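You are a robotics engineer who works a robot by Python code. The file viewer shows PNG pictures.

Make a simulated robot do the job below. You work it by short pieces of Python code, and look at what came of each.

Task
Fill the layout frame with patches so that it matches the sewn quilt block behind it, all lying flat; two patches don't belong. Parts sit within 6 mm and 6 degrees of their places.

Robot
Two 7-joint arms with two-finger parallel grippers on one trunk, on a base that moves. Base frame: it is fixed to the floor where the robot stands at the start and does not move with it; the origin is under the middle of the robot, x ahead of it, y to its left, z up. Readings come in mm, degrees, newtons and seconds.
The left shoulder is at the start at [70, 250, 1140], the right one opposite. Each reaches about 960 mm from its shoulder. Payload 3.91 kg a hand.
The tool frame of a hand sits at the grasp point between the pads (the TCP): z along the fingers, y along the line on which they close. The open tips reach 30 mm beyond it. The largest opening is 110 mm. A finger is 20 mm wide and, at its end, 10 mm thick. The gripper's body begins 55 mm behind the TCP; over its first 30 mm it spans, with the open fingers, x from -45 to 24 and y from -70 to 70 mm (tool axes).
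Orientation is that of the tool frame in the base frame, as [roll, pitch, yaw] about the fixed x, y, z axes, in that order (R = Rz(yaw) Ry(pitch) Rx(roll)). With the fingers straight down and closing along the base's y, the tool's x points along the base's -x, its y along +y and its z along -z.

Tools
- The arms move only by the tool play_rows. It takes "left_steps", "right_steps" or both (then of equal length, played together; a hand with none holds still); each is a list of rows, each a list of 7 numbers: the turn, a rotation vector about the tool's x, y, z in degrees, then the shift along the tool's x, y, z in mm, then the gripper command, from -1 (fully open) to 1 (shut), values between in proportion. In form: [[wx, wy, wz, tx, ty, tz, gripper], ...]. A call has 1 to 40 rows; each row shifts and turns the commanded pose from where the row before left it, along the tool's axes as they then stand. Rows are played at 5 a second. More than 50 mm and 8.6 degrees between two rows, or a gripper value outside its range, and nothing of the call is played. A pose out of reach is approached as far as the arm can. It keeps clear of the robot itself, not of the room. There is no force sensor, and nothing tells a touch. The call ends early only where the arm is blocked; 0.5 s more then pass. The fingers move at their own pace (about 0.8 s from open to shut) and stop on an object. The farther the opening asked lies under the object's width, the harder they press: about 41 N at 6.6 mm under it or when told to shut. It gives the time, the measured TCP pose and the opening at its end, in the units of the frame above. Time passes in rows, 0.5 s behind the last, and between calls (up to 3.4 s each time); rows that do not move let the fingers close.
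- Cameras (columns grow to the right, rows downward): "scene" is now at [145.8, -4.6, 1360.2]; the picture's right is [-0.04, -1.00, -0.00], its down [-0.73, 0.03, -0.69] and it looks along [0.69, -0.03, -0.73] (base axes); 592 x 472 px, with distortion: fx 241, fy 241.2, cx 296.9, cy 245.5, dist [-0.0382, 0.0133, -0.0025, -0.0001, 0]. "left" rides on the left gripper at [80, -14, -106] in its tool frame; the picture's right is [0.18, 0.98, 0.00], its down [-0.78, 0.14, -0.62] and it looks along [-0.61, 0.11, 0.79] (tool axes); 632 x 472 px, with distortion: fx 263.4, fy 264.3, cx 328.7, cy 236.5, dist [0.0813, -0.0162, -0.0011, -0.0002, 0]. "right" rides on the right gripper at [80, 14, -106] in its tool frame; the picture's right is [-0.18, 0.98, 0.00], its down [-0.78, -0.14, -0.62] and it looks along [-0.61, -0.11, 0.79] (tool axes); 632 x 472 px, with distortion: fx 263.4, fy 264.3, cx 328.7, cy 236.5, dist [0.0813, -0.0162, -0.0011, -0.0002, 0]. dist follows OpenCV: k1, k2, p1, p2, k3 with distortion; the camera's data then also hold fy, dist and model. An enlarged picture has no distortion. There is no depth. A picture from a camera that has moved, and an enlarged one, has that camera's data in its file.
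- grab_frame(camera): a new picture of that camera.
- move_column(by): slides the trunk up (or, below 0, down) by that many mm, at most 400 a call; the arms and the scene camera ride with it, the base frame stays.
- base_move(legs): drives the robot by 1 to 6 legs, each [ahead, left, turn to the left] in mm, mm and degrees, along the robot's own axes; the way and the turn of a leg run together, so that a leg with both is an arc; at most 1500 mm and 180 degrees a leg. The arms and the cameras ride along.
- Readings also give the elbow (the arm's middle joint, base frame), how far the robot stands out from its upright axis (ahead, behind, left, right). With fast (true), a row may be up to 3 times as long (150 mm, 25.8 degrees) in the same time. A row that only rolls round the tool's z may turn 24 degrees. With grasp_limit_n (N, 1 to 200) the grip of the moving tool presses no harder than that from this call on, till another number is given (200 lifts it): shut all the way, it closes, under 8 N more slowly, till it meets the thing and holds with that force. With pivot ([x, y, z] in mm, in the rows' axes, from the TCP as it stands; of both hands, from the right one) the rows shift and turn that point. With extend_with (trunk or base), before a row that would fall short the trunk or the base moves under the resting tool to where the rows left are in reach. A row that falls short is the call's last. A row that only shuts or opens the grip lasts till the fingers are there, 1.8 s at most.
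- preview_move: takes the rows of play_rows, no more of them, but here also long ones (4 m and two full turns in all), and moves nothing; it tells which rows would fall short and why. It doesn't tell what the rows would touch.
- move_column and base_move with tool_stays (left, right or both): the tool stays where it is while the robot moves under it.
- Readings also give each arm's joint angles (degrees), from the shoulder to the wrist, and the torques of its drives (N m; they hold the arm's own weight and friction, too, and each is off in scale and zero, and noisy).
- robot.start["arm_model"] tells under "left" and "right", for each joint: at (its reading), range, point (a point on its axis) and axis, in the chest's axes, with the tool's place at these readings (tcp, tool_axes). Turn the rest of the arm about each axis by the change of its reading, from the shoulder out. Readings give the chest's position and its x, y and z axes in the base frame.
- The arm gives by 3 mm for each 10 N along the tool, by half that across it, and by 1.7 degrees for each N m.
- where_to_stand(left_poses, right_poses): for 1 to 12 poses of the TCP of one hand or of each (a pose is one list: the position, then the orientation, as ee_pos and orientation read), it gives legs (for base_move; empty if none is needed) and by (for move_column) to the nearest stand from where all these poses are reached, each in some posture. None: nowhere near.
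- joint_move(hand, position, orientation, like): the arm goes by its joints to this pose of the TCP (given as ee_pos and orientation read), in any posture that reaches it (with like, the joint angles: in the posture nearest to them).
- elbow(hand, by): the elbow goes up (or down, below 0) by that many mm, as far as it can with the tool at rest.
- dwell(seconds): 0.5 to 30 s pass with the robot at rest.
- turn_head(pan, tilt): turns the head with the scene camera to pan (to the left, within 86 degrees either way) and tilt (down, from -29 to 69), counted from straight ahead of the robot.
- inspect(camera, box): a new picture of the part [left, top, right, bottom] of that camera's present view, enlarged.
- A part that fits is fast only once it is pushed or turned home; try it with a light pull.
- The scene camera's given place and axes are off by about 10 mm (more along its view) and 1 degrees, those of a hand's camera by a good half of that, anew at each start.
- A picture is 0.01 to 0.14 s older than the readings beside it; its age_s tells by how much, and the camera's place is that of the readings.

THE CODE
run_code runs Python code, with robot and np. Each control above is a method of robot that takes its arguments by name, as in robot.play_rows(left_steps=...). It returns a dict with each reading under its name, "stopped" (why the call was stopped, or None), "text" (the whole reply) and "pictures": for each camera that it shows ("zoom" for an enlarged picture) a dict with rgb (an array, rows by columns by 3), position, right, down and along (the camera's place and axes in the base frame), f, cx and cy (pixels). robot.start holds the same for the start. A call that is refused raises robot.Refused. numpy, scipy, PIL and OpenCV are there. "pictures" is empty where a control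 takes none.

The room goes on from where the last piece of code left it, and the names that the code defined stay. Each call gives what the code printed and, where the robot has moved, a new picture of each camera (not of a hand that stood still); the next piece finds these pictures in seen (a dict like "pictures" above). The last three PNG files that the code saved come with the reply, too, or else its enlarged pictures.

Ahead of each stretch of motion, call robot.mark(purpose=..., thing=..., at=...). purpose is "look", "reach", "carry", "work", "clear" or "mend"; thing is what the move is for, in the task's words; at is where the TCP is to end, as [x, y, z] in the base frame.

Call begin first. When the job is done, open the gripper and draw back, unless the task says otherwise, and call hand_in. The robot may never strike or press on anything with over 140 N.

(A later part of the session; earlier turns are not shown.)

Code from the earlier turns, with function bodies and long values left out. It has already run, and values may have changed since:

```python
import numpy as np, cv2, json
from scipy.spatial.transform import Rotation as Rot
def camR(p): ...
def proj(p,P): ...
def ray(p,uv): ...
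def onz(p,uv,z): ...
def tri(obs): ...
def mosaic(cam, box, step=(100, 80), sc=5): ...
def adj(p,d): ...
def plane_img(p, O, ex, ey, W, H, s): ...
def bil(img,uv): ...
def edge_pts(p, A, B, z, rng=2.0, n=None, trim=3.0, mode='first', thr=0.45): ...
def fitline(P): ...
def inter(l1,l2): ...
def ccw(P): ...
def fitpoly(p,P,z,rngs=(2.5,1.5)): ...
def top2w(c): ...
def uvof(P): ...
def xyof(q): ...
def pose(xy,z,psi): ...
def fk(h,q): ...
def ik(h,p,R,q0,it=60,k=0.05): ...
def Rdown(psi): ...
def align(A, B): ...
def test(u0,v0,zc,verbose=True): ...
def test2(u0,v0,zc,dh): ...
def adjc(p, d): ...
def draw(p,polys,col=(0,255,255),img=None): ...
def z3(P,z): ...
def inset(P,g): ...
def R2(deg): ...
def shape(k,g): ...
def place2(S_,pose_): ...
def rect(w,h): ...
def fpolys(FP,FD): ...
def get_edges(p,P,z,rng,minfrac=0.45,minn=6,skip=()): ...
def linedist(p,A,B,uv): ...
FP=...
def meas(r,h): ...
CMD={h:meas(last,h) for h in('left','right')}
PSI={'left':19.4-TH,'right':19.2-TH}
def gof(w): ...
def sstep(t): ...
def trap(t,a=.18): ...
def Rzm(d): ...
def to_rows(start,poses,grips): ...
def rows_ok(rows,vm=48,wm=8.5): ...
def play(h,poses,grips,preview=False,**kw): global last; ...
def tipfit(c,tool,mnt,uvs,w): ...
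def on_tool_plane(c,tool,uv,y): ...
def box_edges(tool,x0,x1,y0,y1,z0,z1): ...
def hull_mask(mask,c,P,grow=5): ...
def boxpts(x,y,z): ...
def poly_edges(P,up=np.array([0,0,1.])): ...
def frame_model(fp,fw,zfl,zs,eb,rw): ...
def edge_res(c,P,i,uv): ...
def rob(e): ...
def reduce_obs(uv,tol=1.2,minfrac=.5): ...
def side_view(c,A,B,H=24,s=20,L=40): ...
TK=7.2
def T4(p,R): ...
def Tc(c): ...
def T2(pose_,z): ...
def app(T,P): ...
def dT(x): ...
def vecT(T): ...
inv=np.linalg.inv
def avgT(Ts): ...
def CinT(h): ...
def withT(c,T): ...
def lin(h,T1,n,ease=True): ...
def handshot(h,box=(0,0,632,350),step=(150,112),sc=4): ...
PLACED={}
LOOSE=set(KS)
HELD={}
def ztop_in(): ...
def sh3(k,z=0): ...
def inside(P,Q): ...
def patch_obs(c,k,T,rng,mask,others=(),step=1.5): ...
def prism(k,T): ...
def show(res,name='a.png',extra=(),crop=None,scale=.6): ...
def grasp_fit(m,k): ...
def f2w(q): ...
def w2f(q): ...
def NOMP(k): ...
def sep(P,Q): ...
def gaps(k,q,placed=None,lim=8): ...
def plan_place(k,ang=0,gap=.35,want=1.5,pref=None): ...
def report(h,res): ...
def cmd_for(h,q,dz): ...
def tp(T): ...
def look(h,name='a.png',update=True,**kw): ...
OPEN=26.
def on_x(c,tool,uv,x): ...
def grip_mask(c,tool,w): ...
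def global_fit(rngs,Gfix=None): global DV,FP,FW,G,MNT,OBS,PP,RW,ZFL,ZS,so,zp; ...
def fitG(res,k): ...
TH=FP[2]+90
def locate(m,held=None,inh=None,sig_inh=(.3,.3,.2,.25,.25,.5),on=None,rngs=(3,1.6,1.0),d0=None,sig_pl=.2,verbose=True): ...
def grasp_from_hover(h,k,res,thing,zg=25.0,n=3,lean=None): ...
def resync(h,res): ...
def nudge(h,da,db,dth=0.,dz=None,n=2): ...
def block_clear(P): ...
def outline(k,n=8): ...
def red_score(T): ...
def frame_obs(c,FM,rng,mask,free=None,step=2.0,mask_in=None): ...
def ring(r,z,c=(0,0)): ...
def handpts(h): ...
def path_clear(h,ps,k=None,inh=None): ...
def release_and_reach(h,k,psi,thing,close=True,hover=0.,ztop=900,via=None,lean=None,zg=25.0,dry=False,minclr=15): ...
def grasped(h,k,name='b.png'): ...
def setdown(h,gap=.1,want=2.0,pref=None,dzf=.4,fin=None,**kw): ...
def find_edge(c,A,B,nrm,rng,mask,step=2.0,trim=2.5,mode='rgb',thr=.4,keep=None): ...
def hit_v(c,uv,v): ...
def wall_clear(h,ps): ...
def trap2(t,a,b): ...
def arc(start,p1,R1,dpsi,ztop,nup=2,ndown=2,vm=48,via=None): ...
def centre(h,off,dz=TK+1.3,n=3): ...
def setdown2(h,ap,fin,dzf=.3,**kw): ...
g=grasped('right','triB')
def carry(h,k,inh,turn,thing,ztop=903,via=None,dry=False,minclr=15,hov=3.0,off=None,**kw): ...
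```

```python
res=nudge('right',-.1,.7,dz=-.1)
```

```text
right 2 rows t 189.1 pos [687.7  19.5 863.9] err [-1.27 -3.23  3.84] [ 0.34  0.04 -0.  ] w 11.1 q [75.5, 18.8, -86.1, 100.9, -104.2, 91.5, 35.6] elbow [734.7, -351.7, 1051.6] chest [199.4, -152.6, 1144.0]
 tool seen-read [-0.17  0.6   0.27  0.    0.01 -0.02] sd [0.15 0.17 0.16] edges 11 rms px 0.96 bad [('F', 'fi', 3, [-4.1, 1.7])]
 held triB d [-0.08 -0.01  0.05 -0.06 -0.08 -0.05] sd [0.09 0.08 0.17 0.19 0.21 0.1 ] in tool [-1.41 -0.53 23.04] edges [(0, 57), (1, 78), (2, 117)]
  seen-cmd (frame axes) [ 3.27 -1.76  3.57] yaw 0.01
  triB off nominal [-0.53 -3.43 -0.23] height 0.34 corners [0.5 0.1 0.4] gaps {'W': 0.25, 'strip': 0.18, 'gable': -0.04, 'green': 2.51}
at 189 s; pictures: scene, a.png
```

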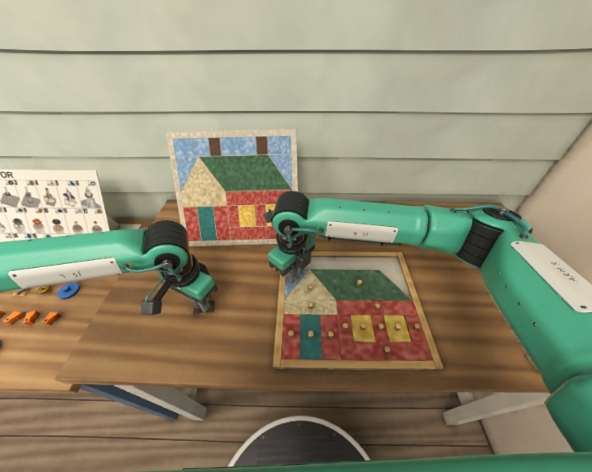

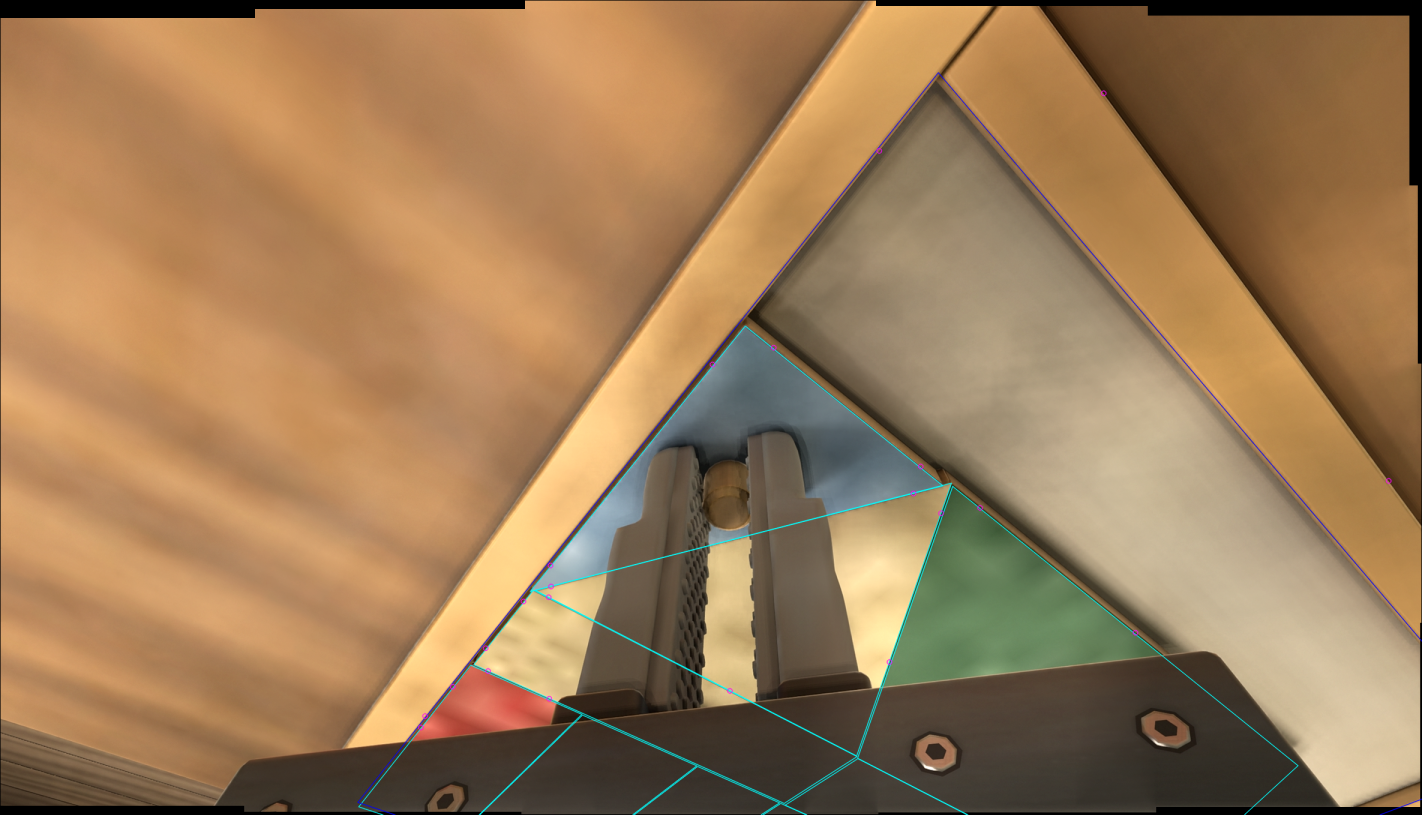

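```python
release_and_reach('right','triR',-185,'blue sky triangle, right',zg=27.0)
g=grasped('right','triR')
carry('right','triR',g['inh'],207.3,'blue sky triangle, right',pref=np.array([.3,-2.6]),off=[-1.2,3.5])
res=look('right')
```

```text
reach triR 23 rows, clearances (94, 999, 83) 
right 3 rows t 190.3 pos [686.6  20.3 885.7] err [-1.58  1.2   0.01] [ 0.34  0.04 -0.  ] w 26.0 q [77.1, 18.8, -84.8, 101.6, -102.4, 93.1, 36.0] elbow [734.3, -349.3, 1059.6] chest [199.3, -152.7, 1144.0]
right 23 rows t 196.7 pos [ 708.3 -669.9  859.3] err [-0.24  1.95 -2.93] [ 0.33 -0.14 -0.07] w 11.3 q [68.8, 108.9, -90.2, 108.9, -89.9, 68.2, 8.2] elbow [374.1, -766.0, 1184.3] chest [198.1, -153.8, 1146.8]
 tool seen-read [-2.35  1.87  0.26  0.    0.06 -0.08] sd [0.5  0.36 0.25] edges 11 rms px 0.89 bad [('triR', 'top', 0, [3.5, 0.2])]
 held triR d [ 1.27 -1.35  0.29  0.06  0.03 -0.23] sd [0.1  0.24 0.27 0.1  0.1  0.15] in tool [ 1.51 -0.66 23.78] edges [(0, 95), (1, 11), (2, 72)]
carry triR 33 rows, clearances (234, 241, 346) 305 
right 33 rows t 203.6 pos [ 774.3 -240.1  875.8] err [3.04 4.04 1.59] [ 0.34  0.06 -0.16] w 11.3 q [74.8, 56.4, -82.6, 114.5, -99.9, 88.6, -141.7] elbow [665.8, -595.2, 1081.5] chest [199.2, -154.7, 1139.4]
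 tool seen-read [ 0.8  -0.73  0.02  0.05  0.    0.06] sd [0.19 0.12 0.27] edges 10 rms px 0.74 bad [('triR', 'low', 2, [2.3, 0.3])]
 held triR d [ 0.11 -0.16  0.11  0.14  0.03  0.01] sd [0.1  0.16 0.18 0.23 0.25 0.14] in tool [ 1.7  -0.71 23.67] edges [(0, 82), (1, 11), (2, 73)]
  seen-cmd (frame axes) [-2.06  3.59  1.57] yaw -0.22
  triR off nominal [-3.28  6.95 -0.22] height 11.87 corners [11.5 11.9 12.2] gaps {'E': 4.18, 'green': 2.83}
at 204 s; pictures: scene, right, b.png, a.png
```

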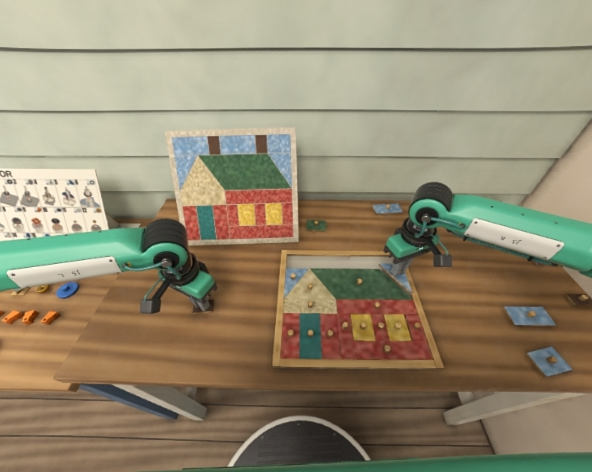

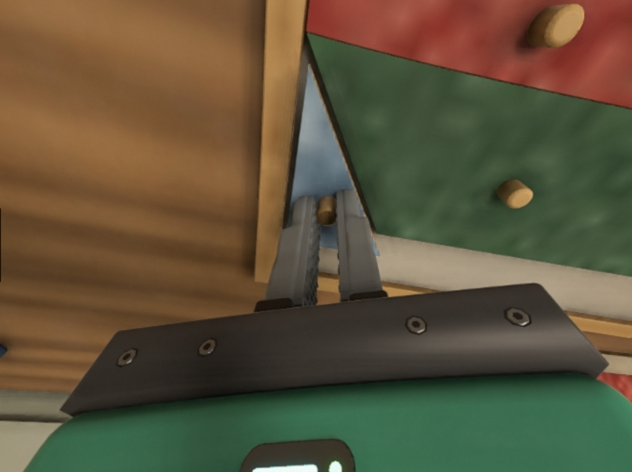

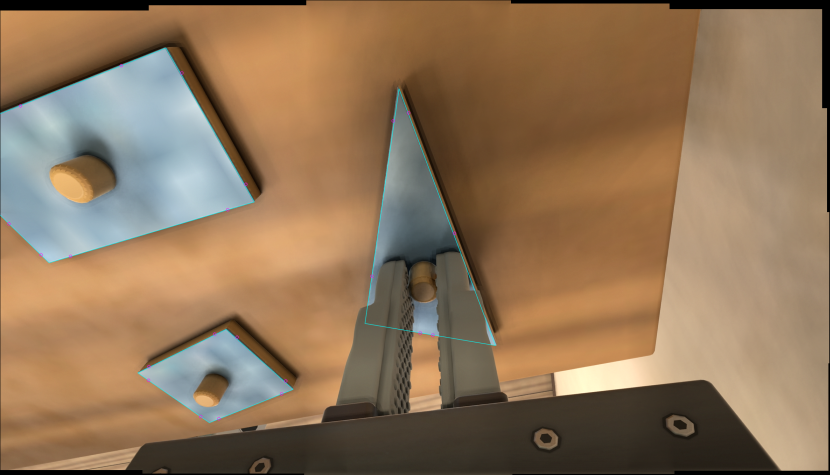

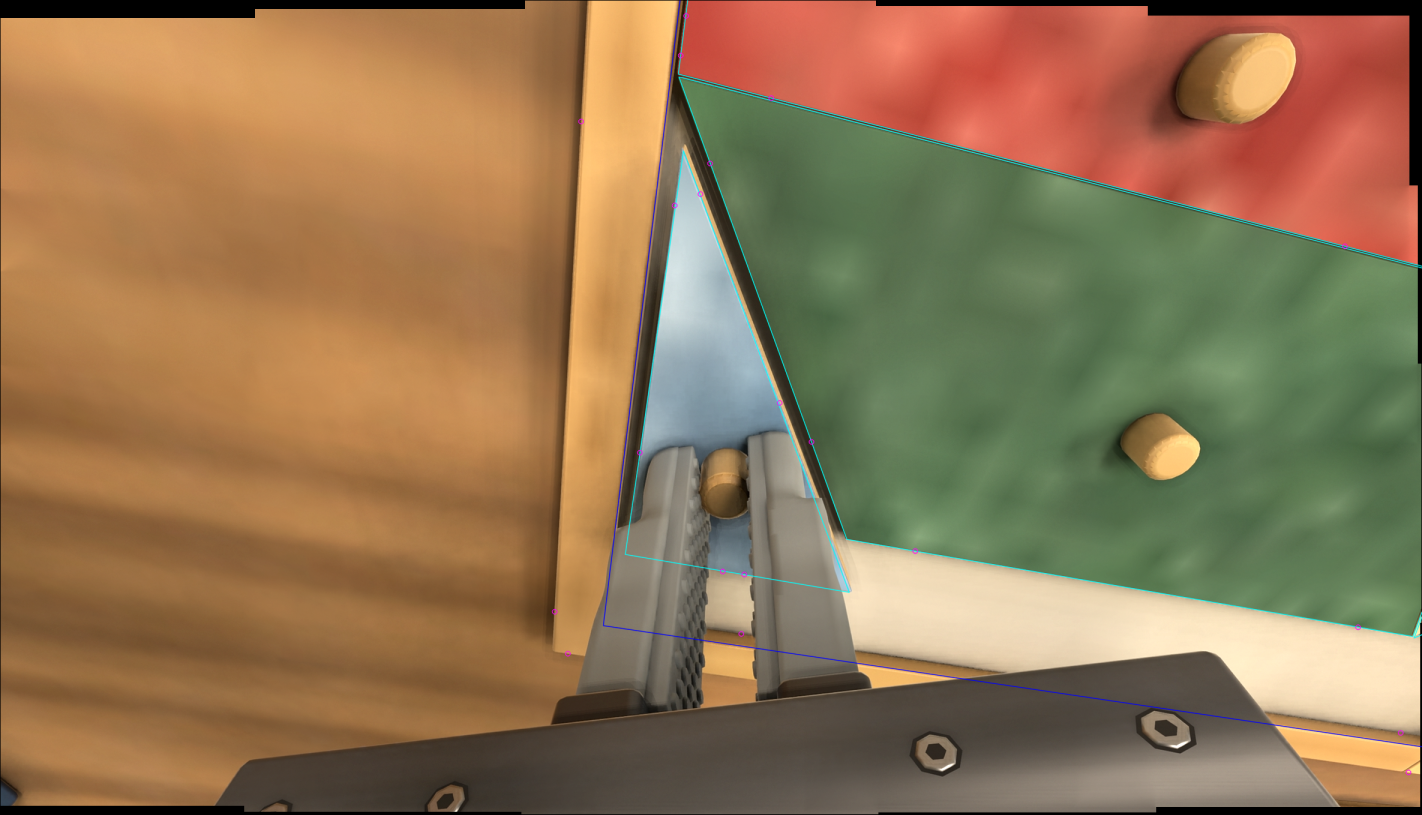

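```python
res=setdown2('right',[-1.6,4.5],[.2,-2.7],dzf=-.2,sig_pl=.3)
```

```text
approach gaps {'E': 2.63, 'longR': 7.85, 'green': 3.1} final gaps {'E': 0.83, 'longR': 0.66, 'green': 0.59}
right 6 rows t 205.1 pos [ 765.  -247.4  864.8] err [1.99 2.69 2.65] [ 0.18 -0.33  0.02] w 11.3 q [73.6, 57.3, -83.3, 115.9, -101.4, 87.9, -141.4] elbow [663.4, -602.3, 1077.2] chest [199.1, -154.7, 1139.4]
 tool seen-read [-0.48 -0.18  0.01 -0.05  0.09  0.02] sd [0.26 0.16 0.27] edges 9 rms px 0.67 bad []
 held triR d [ 0.02 -0.28  0.09  0.13  0.04 -0.21] sd [0.09 0.16 0.18 0.23 0.25 0.13] in tool [ 1.78 -0.57 23.69] edges [(0, 96), (1, 11), (2, 73)]
  seen-cmd (frame axes) [-2.06  3.16  2.63] yaw 0.0
  triR off nominal [ 0.3  -3.15  0.01] height 0.87 corners [0.7 1.1 0.8] gaps {'E': 0.72, 'longR': 0.64, 'green': 0.51}
at 205 s; pictures: scene, right, a.png
```

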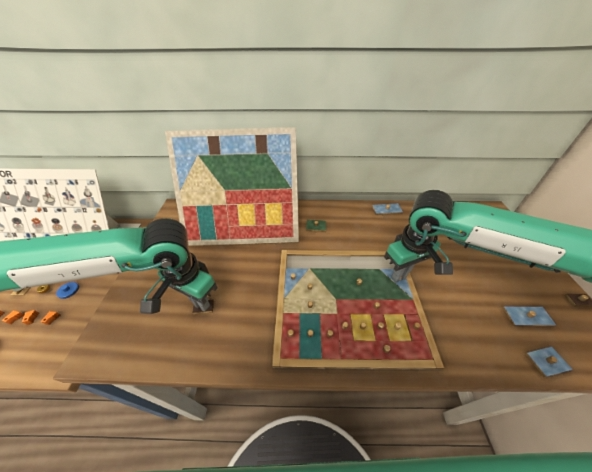

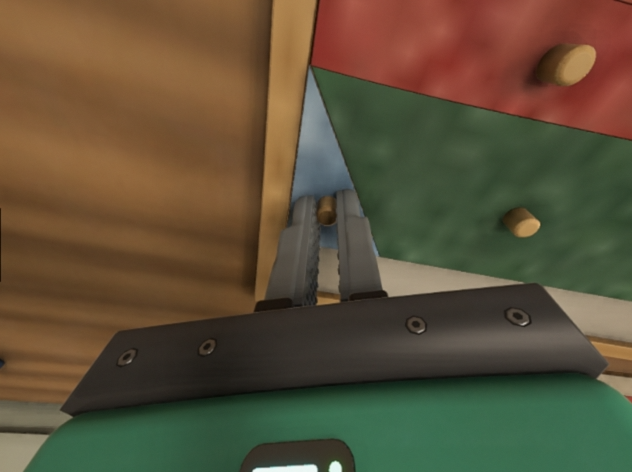

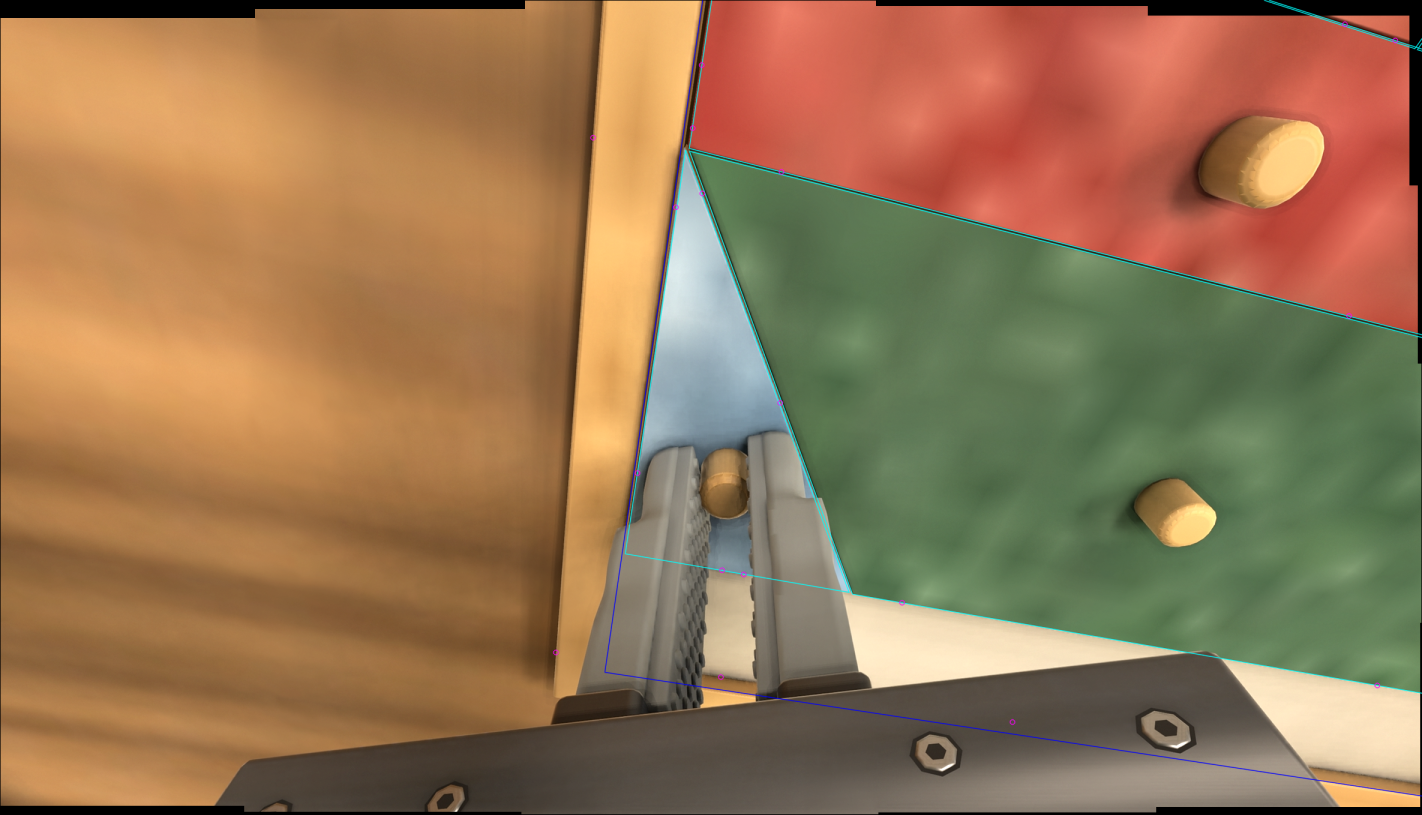

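```python
psi=-15; dirv=Rdown(TH+psi)[:,0]; ln=Rot.from_rotvec(np.radians(9)*np.cross([0,0,1],dirv)).as_matrix()
ps=release_and_reach('right','blueB',psi,'x',lean=ln,zg=27.8,dry=True); wc=wall_clear('right',ps); print('wall',wc)
assert wc>=20
release_and_reach('right','blueB',psi,'blue sky patch, far left',lean=ln,zg=27.8)
g=grasped('right','blueB')
ps=carry('right','blueB',g['inh'],-6.0,'x',pref=np.array([-1,-1.]),dry=True)
```

```text
reach blueB 15 rows, clearances (221, 999, 346) every row is in reach
wall 29
reach blueB 15 rows, clearances (219, 999, 345) 
right 3 rows t 206.5 pos [ 765.5 -245.2  886.9] err [0.02 2.04 0.76] [ 0.12 -0.26  0.02] w 26.5 q [75.3, 57.5, -82.0, 116.5, -99.3, 90.0, -141.3] elbow [663.9, -604.0, 1085.4] chest [199.1, -154.6, 1139.4]
right 15 rows t 211.8 pos [1064.7 -209.3  862.8] err [-0.97 -1.59  0.03] [ 0.1  -0.1   0.35] w 11.1 q [79.1, 30.7, -80.7, 51.6, -105.3, 79.6, -141.1] elbow [733.2, -428.9, 1075.8] chest [199.8, -153.9, 1139.5]
 tool seen-read [ 0.34 -0.    0.73 -0.04 -0.    0.03] sd [1.16 1.2  0.25] edges 4 rms px 0.14 bad []
 held blueB d [-0.79 -2.92  0.79 -0.02 -0.05  0.19] sd [0.06 0.12 0.16 0.13 0.13 0.11] in tool [ 3.   -0.28 26.64] edges [(0, 118), (1, 43), (2, 46), (3, 58)]
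carry blueB 16 rows, clearances (52, 37, 95) 30 every row is in reach
at 212 s; pictures: scene, right, b.png
```

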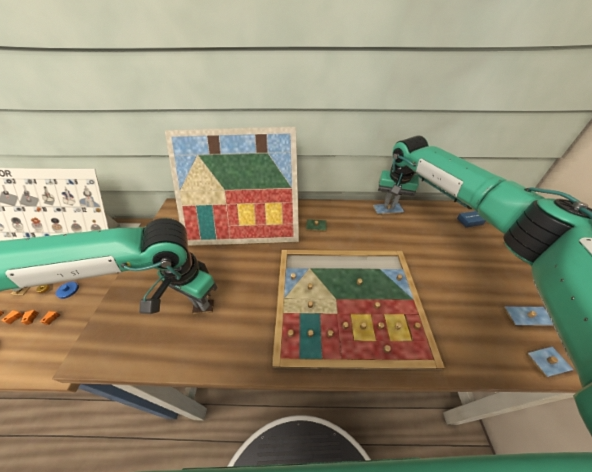

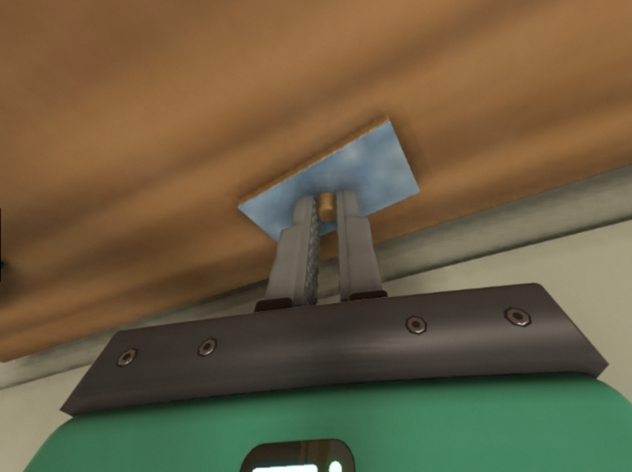

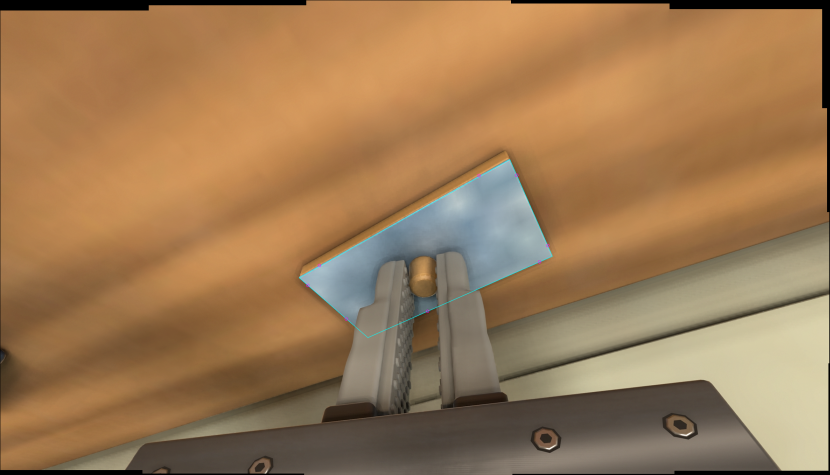

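```python
carry('right','blueB',g['inh'],-6.0,'blue sky patch, far left',pref=np.array([-1,-1.]),off=[1.5,-.6])
res=look('right')
```

```text
carry blueB 16 rows, clearances (52, 37, 95) 30 
right 16 rows t 216.0 pos [750.9   9.9 878.7] err [0.41 2.72 1.47] [ 0.03 -0.2   0.05] w 11.1 q [77.5, 20.7, -84.9, 98.3, -111.0, 93.6, -79.8] elbow [734.3, -362.0, 1058.7] chest [199.9, -153.4, 1138.9]
 tool seen-read [-2.14 -1.54  0.54  0.11 -0.03 -0.04] sd [0.15 0.11 0.15] edges 18 rms px 0.62 bad []
 held blueB d [-0.01  0.01 -0.05  0.    0.02 -0.01] sd [0.06 0.1  0.13 0.17 0.16 0.11] in tool [ 3.   -0.26 26.69] edges [(0, 118), (1, 43), (2, 46), (3, 58)]
  placed ones seen off by {'triB': [-0.01, 0.25, 0.19]}
  seen-cmd (frame axes) [-0.29  2.66  1.29] yaw 0.08
  blueB off nominal [1.26 2.17 0.07] height 11.44 corners [11.3 11.5 11.6 11.4] gaps {'W': 2.26, 'N': -1.07, 'gable': 5.03, 'green': 5.5, 'triB': 6.44}
at 216 s; pictures: scene, right, a.png
```

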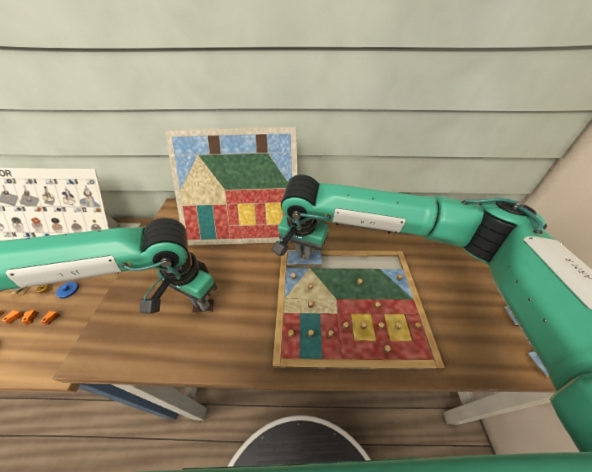

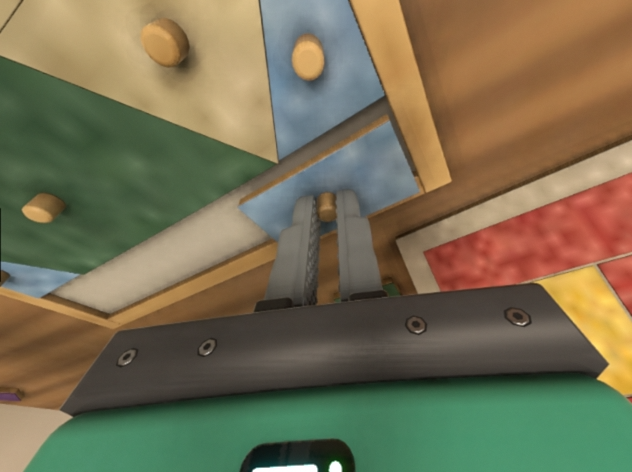

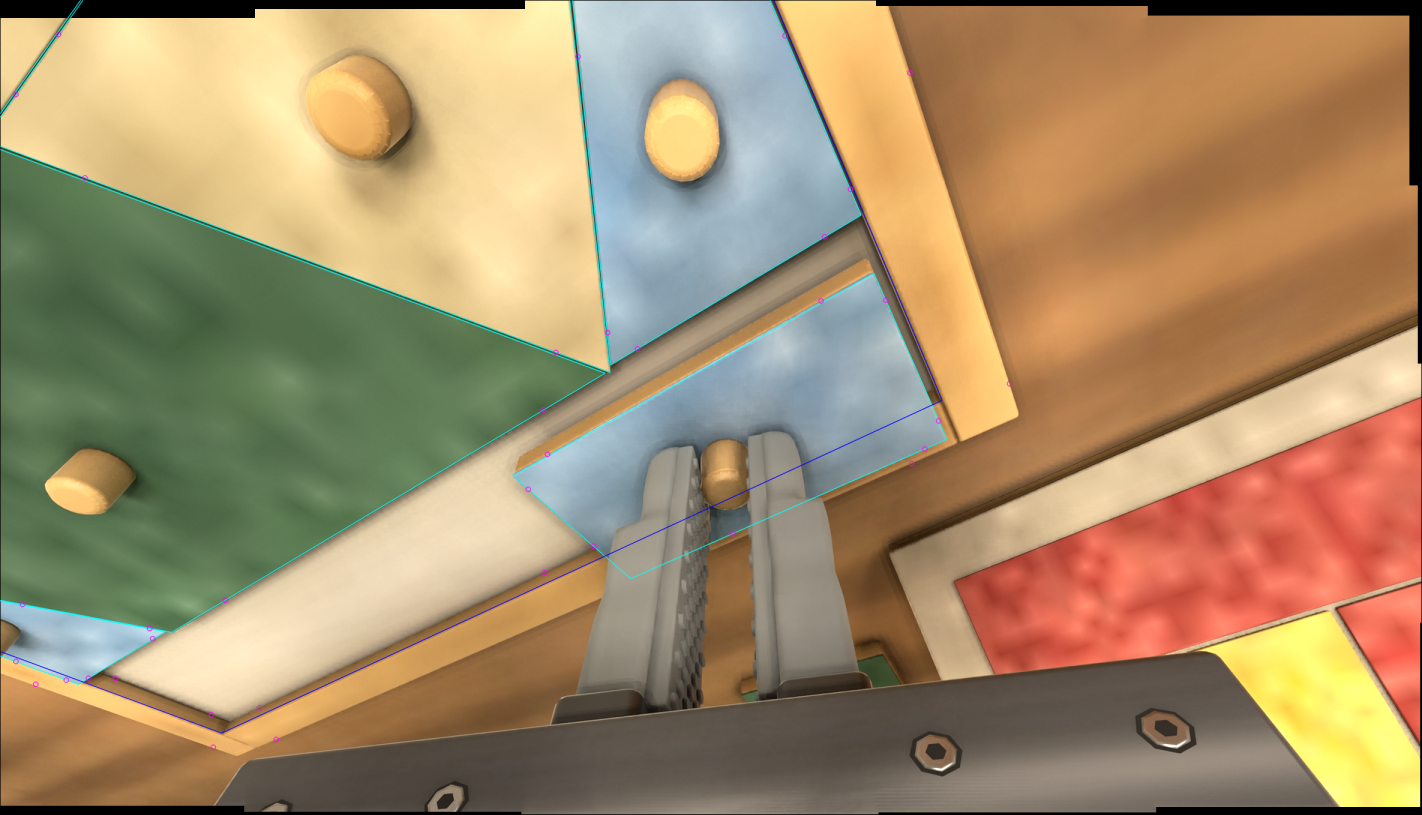

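```python
res=setdown2('right',[1.2,-1.05],[-1.6,-1.2],dzf=-.1,sig_pl=.25)
```

```text
approach gaps {'W': 2.23, 'N': 2.2, 'gable': 1.8, 'green': 2.23, 'triB': 3.28} final gaps {'W': -0.57, 'N': 2.35, 'gable': 1.65, 'green': 2.09, 'triB': 3.12}
right 6 rows t 217.4 pos [748.2   9.  867. ] err [1.68 0.01 1.29] [0.2  0.07 0.15] w 11.1 q [76.5, 20.6, -85.4, 98.0, -111.4, 92.6, -79.8] elbow [734.4, -362.3, 1048.5] chest [199.9, -153.4, 1138.9]
 tool seen-read [-1.77  0.29  0.29  0.11  0.11  0.01] sd [0.16 0.1  0.17] edges 17 rms px 0.49 bad []
 held blueB d [ 0.05 -0.01  0.04  0.12 -0.06 -0.02] sd [0.06 0.1  0.13 0.17 0.16 0.11] in tool [ 2.99 -0.32 26.6 ] edges [(0, 118), (1, 42), (2, 46), (3, 58)]
  seen-cmd (frame axes) [0.82 3.39 1.28] yaw 0.11
  blueB off nominal [-0.6  -0.68  0.04] height -0.0 corners [ 0.3 -0.1 -0.3  0.1] gaps {'W': 0.41, 'N': 1.8, 'gable': 2.22, 'green': 2.73, 'triB': 3.72}
at 217 s; pictures: scene, right, a.png
```

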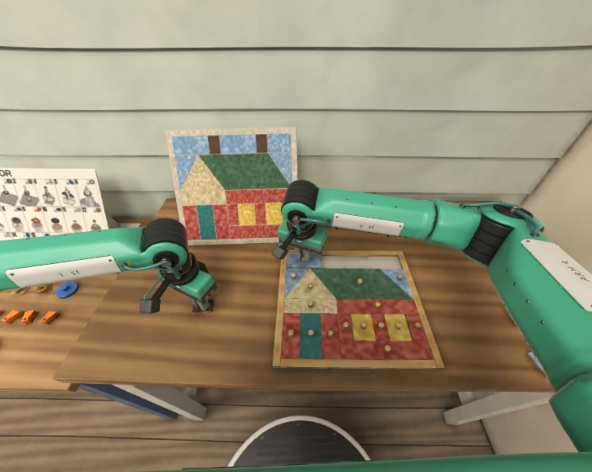

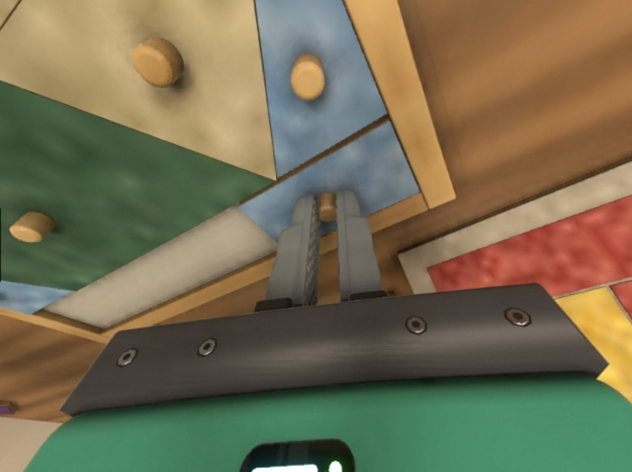

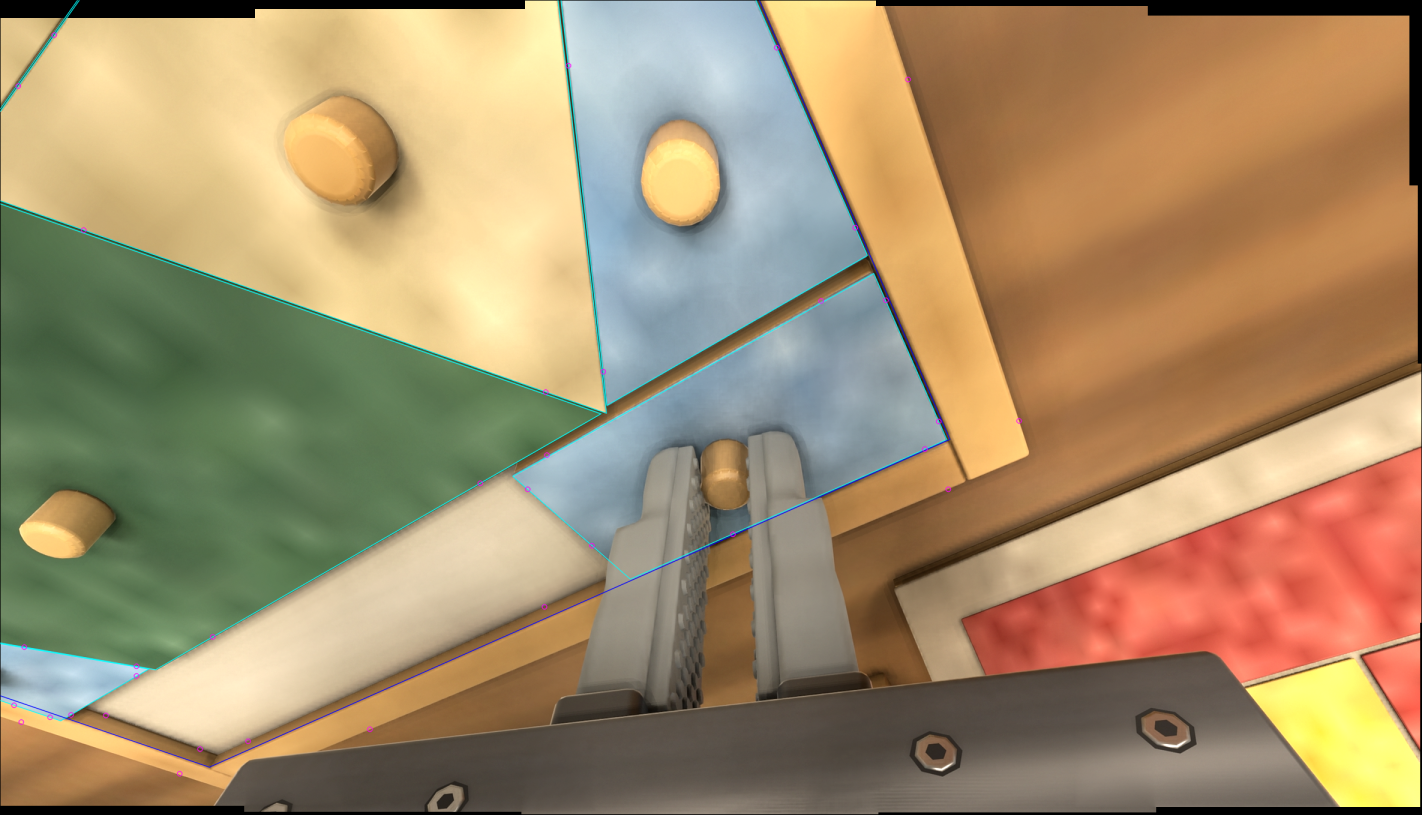

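```python
release_and_reach('right','blueR',-21,'blue sky patch between the chimneys',zg=27.0)
gR=grasped('right','blueR')
g=grasped('left','brownL')
carry('left','brownL',g['inh'],81.0,'brown chimney patch, left',pref=np.array([-1.3,-1.]),off=[1.,-.8])
res=look('left')
```

```text
reach blueR 20 rows, clearances (58, 999, 94) 
right 3 rows t 218.6 pos [746.6   9.9 888.3] err [-3.41  0.76  1.29] [0.2  0.17 0.15] w 26.2 q [76.6, 20.5, -83.3, 98.5, -110.9, 94.8, -80.0] elbow [734.9, -359.6, 1057.8] chest [198.8, -153.4, 1142.7]
right 20 rows t 224.4 pos [ 745.7 -556.5  857.5] err [-1.13  0.76 -4.73] [0.41 0.07 0.03] w 11.3 q [62.9, 97.6, -79.8, 114.4, -93.5, 73.2, -138.3] elbow [449.6, -754.3, 1158.1] chest [198.6, -156.0, 1139.7]
 tool seen-read [ 0.46 -0.93 -1.71  0.02 -0.02 -0.05] sd [0.44 0.5  0.19] edges 7 rms px 0.15 bad []
 held blueR d [ 0.31 -0.16 -1.74 -0.01  0.03 -0.  ] sd [0.06 0.1  0.16 0.14 0.14 0.1 ] in tool [-1.2  -0.36 24.  ] edges [(0, 118), (1, 39), (2, 46), (3, 58)]
 tool seen-read [-0.35  1.11  0.35 -0.06 -0.   -0.14] sd [0.87 0.73 0.33] edges 6 rms px 1.55 bad [('F', 'fi', 3, [-3.5, -4.0])]
 held brownL d [ 0.7   0.54  0.35  0.05 -0.03  0.11] sd [0.16 0.07 0.32 0.13 0.15 0.19] in tool [-0.86 -0.84 23.62] edges [(0, 36), (1, 47), (2, 5)]
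carry brownL 18 rows, clearances (95, 84, 320) 244 
left 18 rows t 228.3 pos [768.4 -54.2 875.4] err [0.34 0.49 1.34] [-0.03  0.26 -0.16] w 11.5 q [83.0, 5.0, -91.9, 81.5, -96.3, 86.3, -49.9] elbow [548.5, 250.5, 1094.8] chest [199.9, -157.6, 1142.1]
 tool seen-read [ 1.87  1.25  0.19  0.    0.03 -0.11] sd [0.19 0.15 0.16] edges 17 rms px 1.0 bad [('brownL', 'top', 2, [3.3, 3.6])]
 held brownL d [-0.02 -0.53  0.04  0.03 -0.02  0.07] sd [0.11 0.07 0.19 0.24 0.25 0.2 ] in tool [-0.58 -0.38 23.57] edges [(0, 27), (1, 45), (2, 7)]
  placed ones seen off by {'triB': [0.27, -0.02, 0.01]}
  seen-cmd (frame axes) [ 0.5  -1.62  1.16] yaw -0.05
  brownL off nominal [ 1.47 -3.06  0.02] height 11.41 corners [11.5 11.5 11.3 11.3] gaps {'N': 4.21, 'green': 0.2, 'blueB': 3.01}
at 228 s; pictures: scene, right, left, b.png, a.png
```

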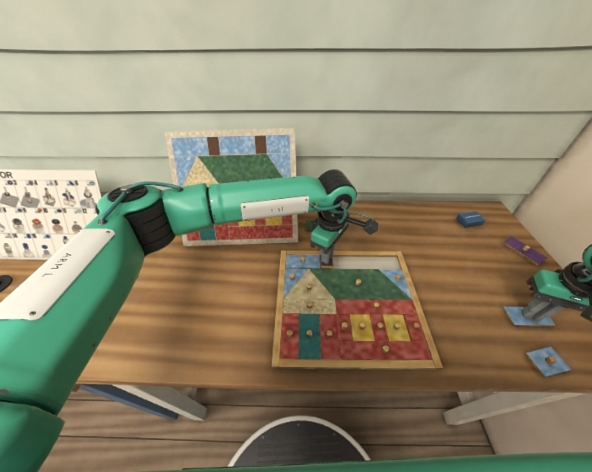

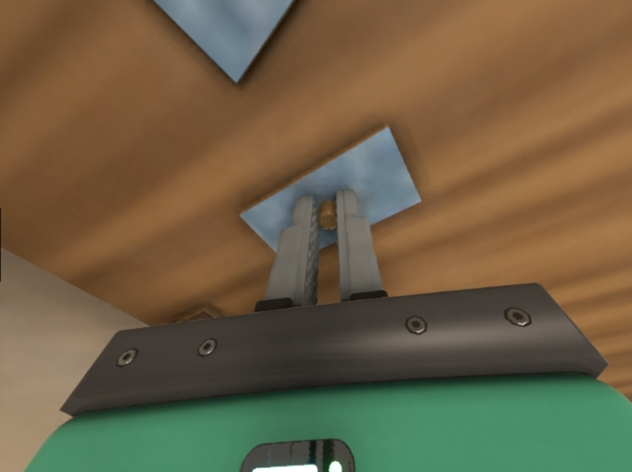

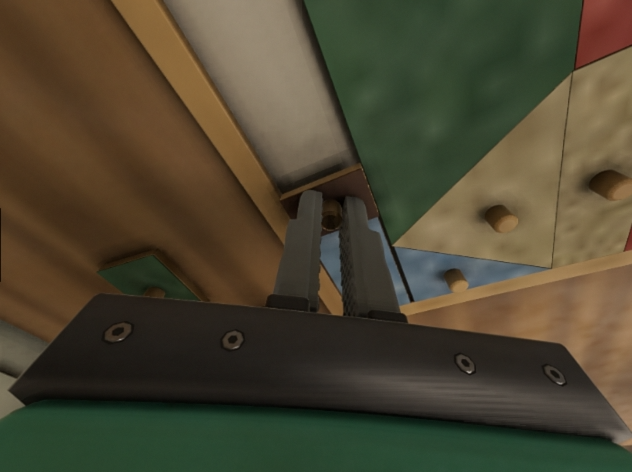

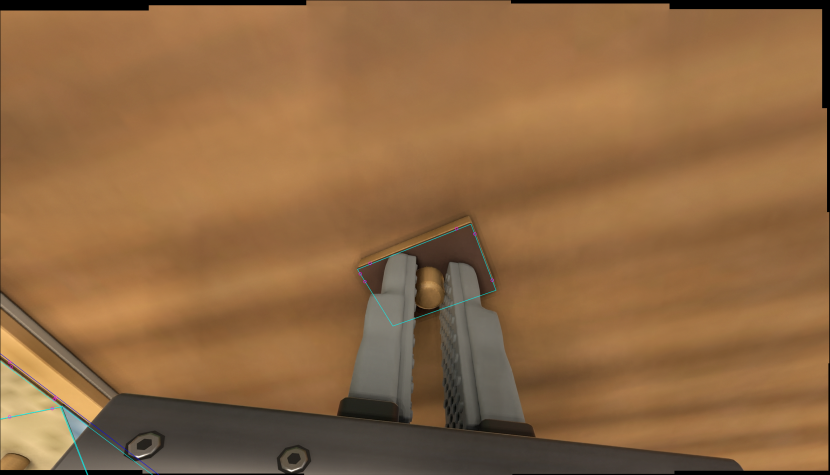

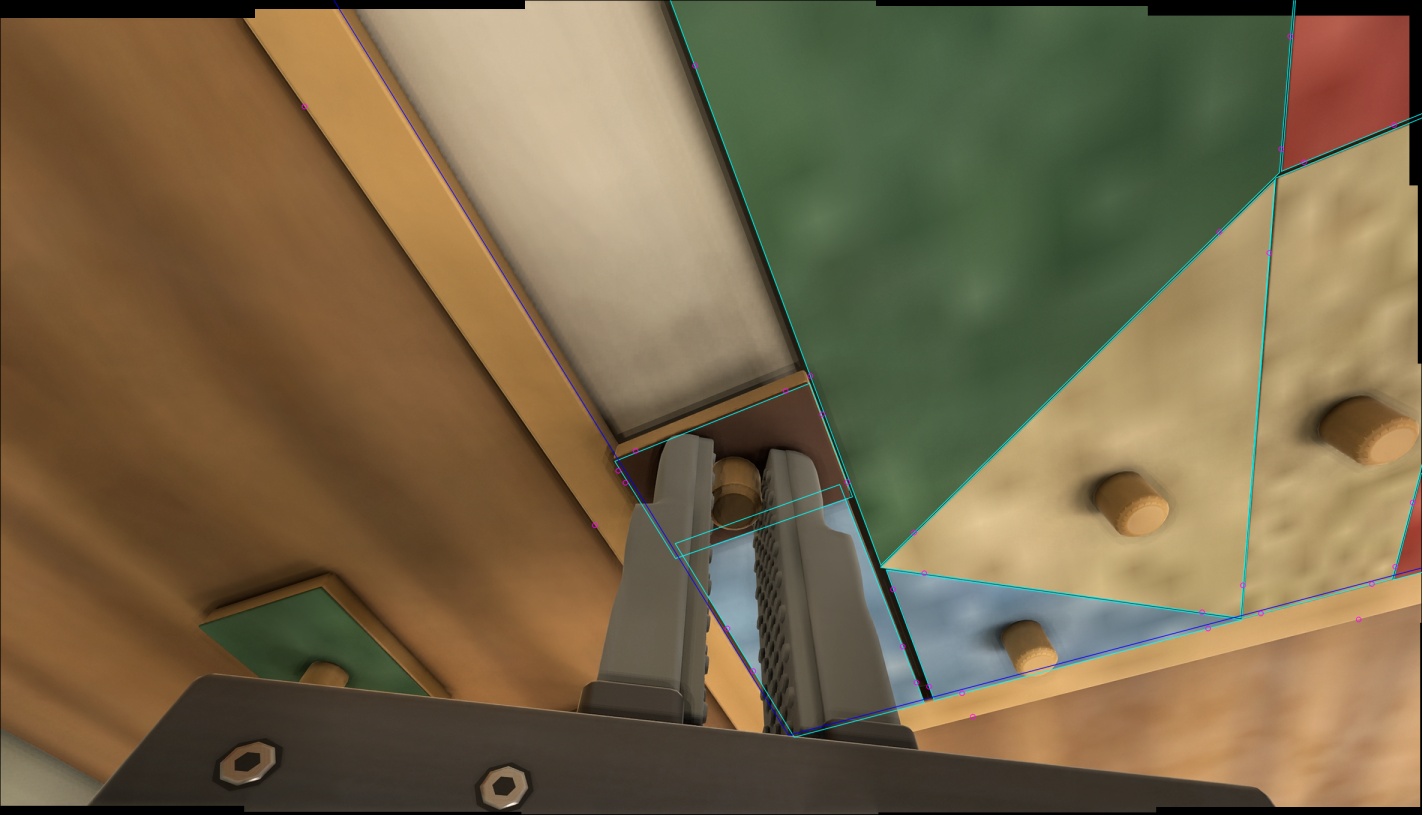

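```python
HELD['left']['inh']=HELD['left']['inh0']
res=setdown2('left',[1.0,-.95],[-2.0,-1.1],dzf=0.,sig_pl=.2,sig_inh=(.15,.15,.2,.25,.25,.3))
```

```text
approach gaps {'N': 2.1, 'green': 2.32, 'blueB': 2.53} final gaps {'N': 2.25, 'green': 2.17, 'blueB': -0.47}
left 6 rows t 229.8 pos [768.4 -52.3 863.4] err [-0.01 -1.35  0.7 ] [-0.21  0.47 -0.2 ] w 11.5 q [82.2, 5.2, -92.4, 81.1, -97.0, 85.4, -50.4] elbow [545.9, 247.3, 1086.8] chest [199.9, -157.8, 1142.2]
 tool seen-read [-0.15  0.49 -0.86 -0.08  0.01 -0.08] sd [0.17 0.14 0.14] edges 16 rms px 0.57 bad [('F', 'fo', 3, [1.4, 2.5])]
 held brownL d [-0.03 -0.15  0.    0.02 -0.01  0.04] sd [0.09 0.06 0.16 0.23 0.25 0.17] in tool [-0.8  -0.7  23.61] edges [(0, 35), (1, 45), (2, 7)]
  seen-cmd (frame axes) [ 0.89 -0.7   1.55] yaw -0.13
  brownL off nominal [-1.61 -0.4  -0.04] height 0.4 corners [0.5 0.5 0.3 0.3] gaps {'N': 1.54, 'green': 2.89, 'blueB': -0.15}
at 230 s; pictures: scene, left, a.png
```

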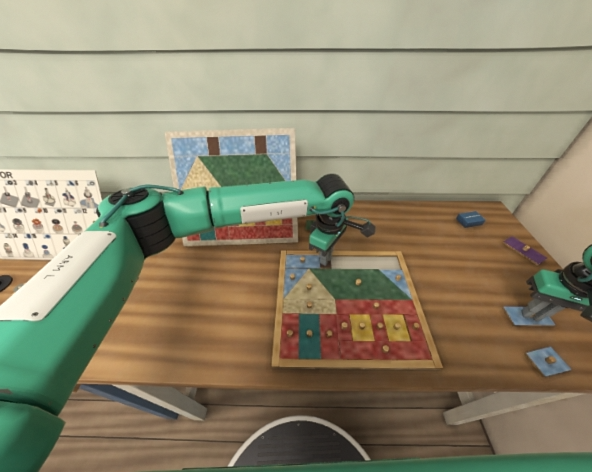

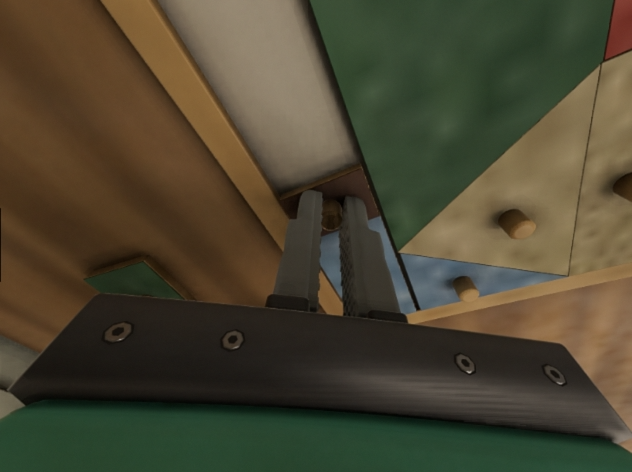

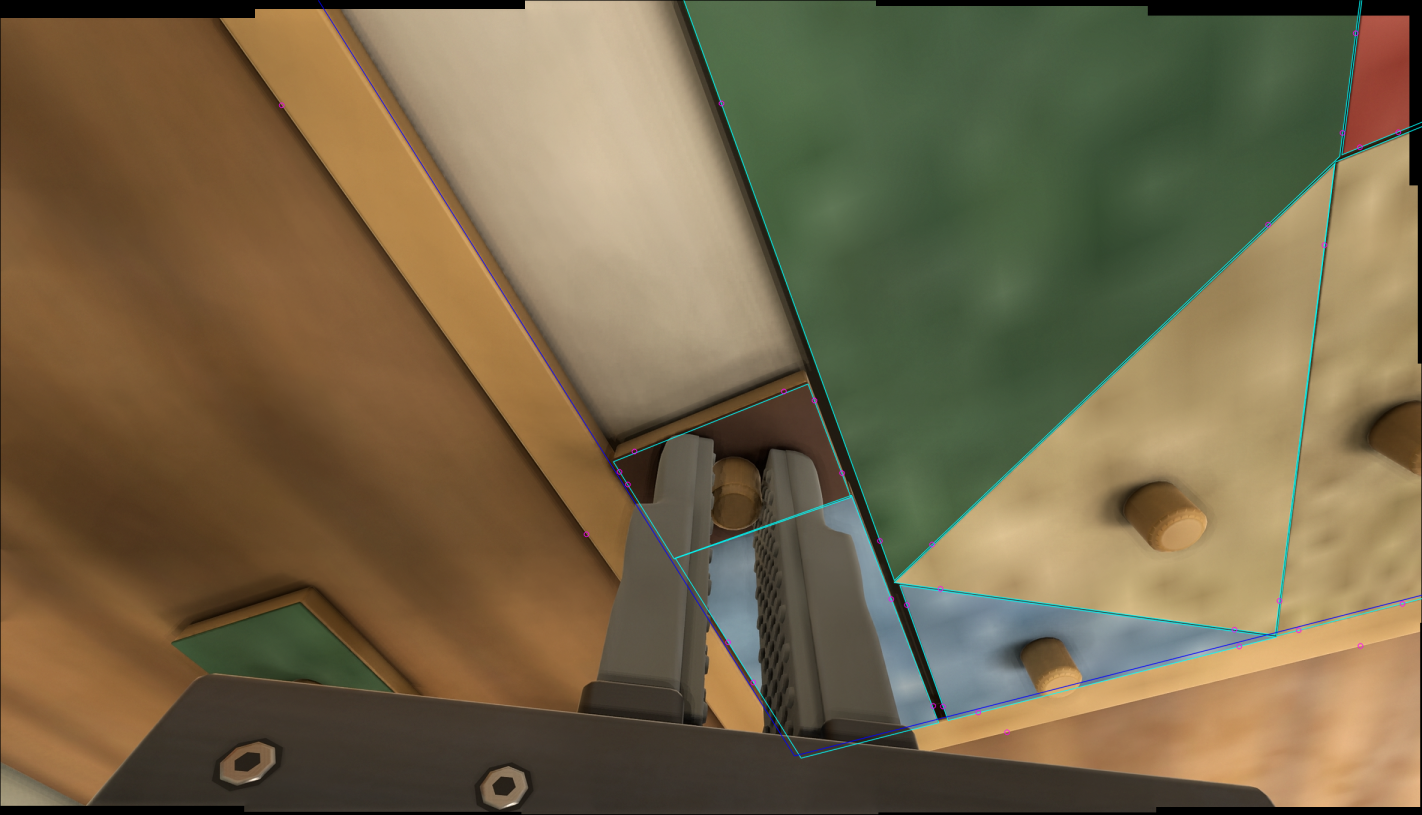

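```python
def release_and_park(h,uv,z,dpsi=0.):
    H_=HELD[h]; resync(h,H_['res']); start=CMD[h]; p0,R0_=start
    p1=np.r_[xyof(uv),z]; n=max(8,int(np.linalg.norm(p1-p0)/34),int(abs(dpsi)/6.5)+1)
    ps=[(p0+[0,0,9],R0_),(p0+[0,0,27],R0_)]
    for i in range(1,n+1):
        s_=float(trap2(i/n,.25,.35)); sz=1-(1-i/n)**2
        ps.append((np.r_[p0[:2]+s_*(p1-p0)[:2],p0[2]+27+sz*(z-p0[2]-27)],Rzm(dpsi*s_)@R0_))
    gs=[gof(OPEN)]*3+list(np.linspace(gof(OPEN),-1,n))[0:]
    ps=[start]+ps; gs=gs[:len(ps)]; gs[-3:]=[-1.]*3
    rows=to_rows(start,ps,gs); clr=path_clear(h,ps); print(clr,len(ps),rows_ok(rows))
    assert rows_ok(rows) and clr[0]>20 and clr[2]>40
    r=robot.preview_move(**{h+'_steps':rows}); assert 'every row is in reach' in r['text'],r['text']
    HELD.pop(h); PLACED[H_['k']]=f2w(H_['q'])
    robot.mark(purpose='clear',thing=H_['thing'],at=p1.tolist())
    play(h,ps,gs); PSI[h]+=dpsi
release_and_park('left',[-170,-200],1000)
g=grasped('right','blueR')
carry('right','blueR',g['inh'],0.0,'blue sky patch between the chimneys',pref=np.array([-2.,-1.]),off=[1.,-1.])
res=look('right')
```

```text
(90, 999, 323) 13 False
Traceback (most recent call last):
  File "code74", line 17, in <module>
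    release_and_park('left',[-170,-200],1000)
    ~~~~~~~~~~~~~~~~^^^^^^^^^^^^^^^^^^^^^^^^^
  File "code74", line 12, in release_and_park
    assert rows_ok(rows) and clr[0]>20 and clr[2]>40
           ^^^^^^^^^^^^^^^^^^^^^^^^^^^^^^^^^^^^^^^^^
AssertionError
at 230 s; pictures: none, as the robot has not moved
```

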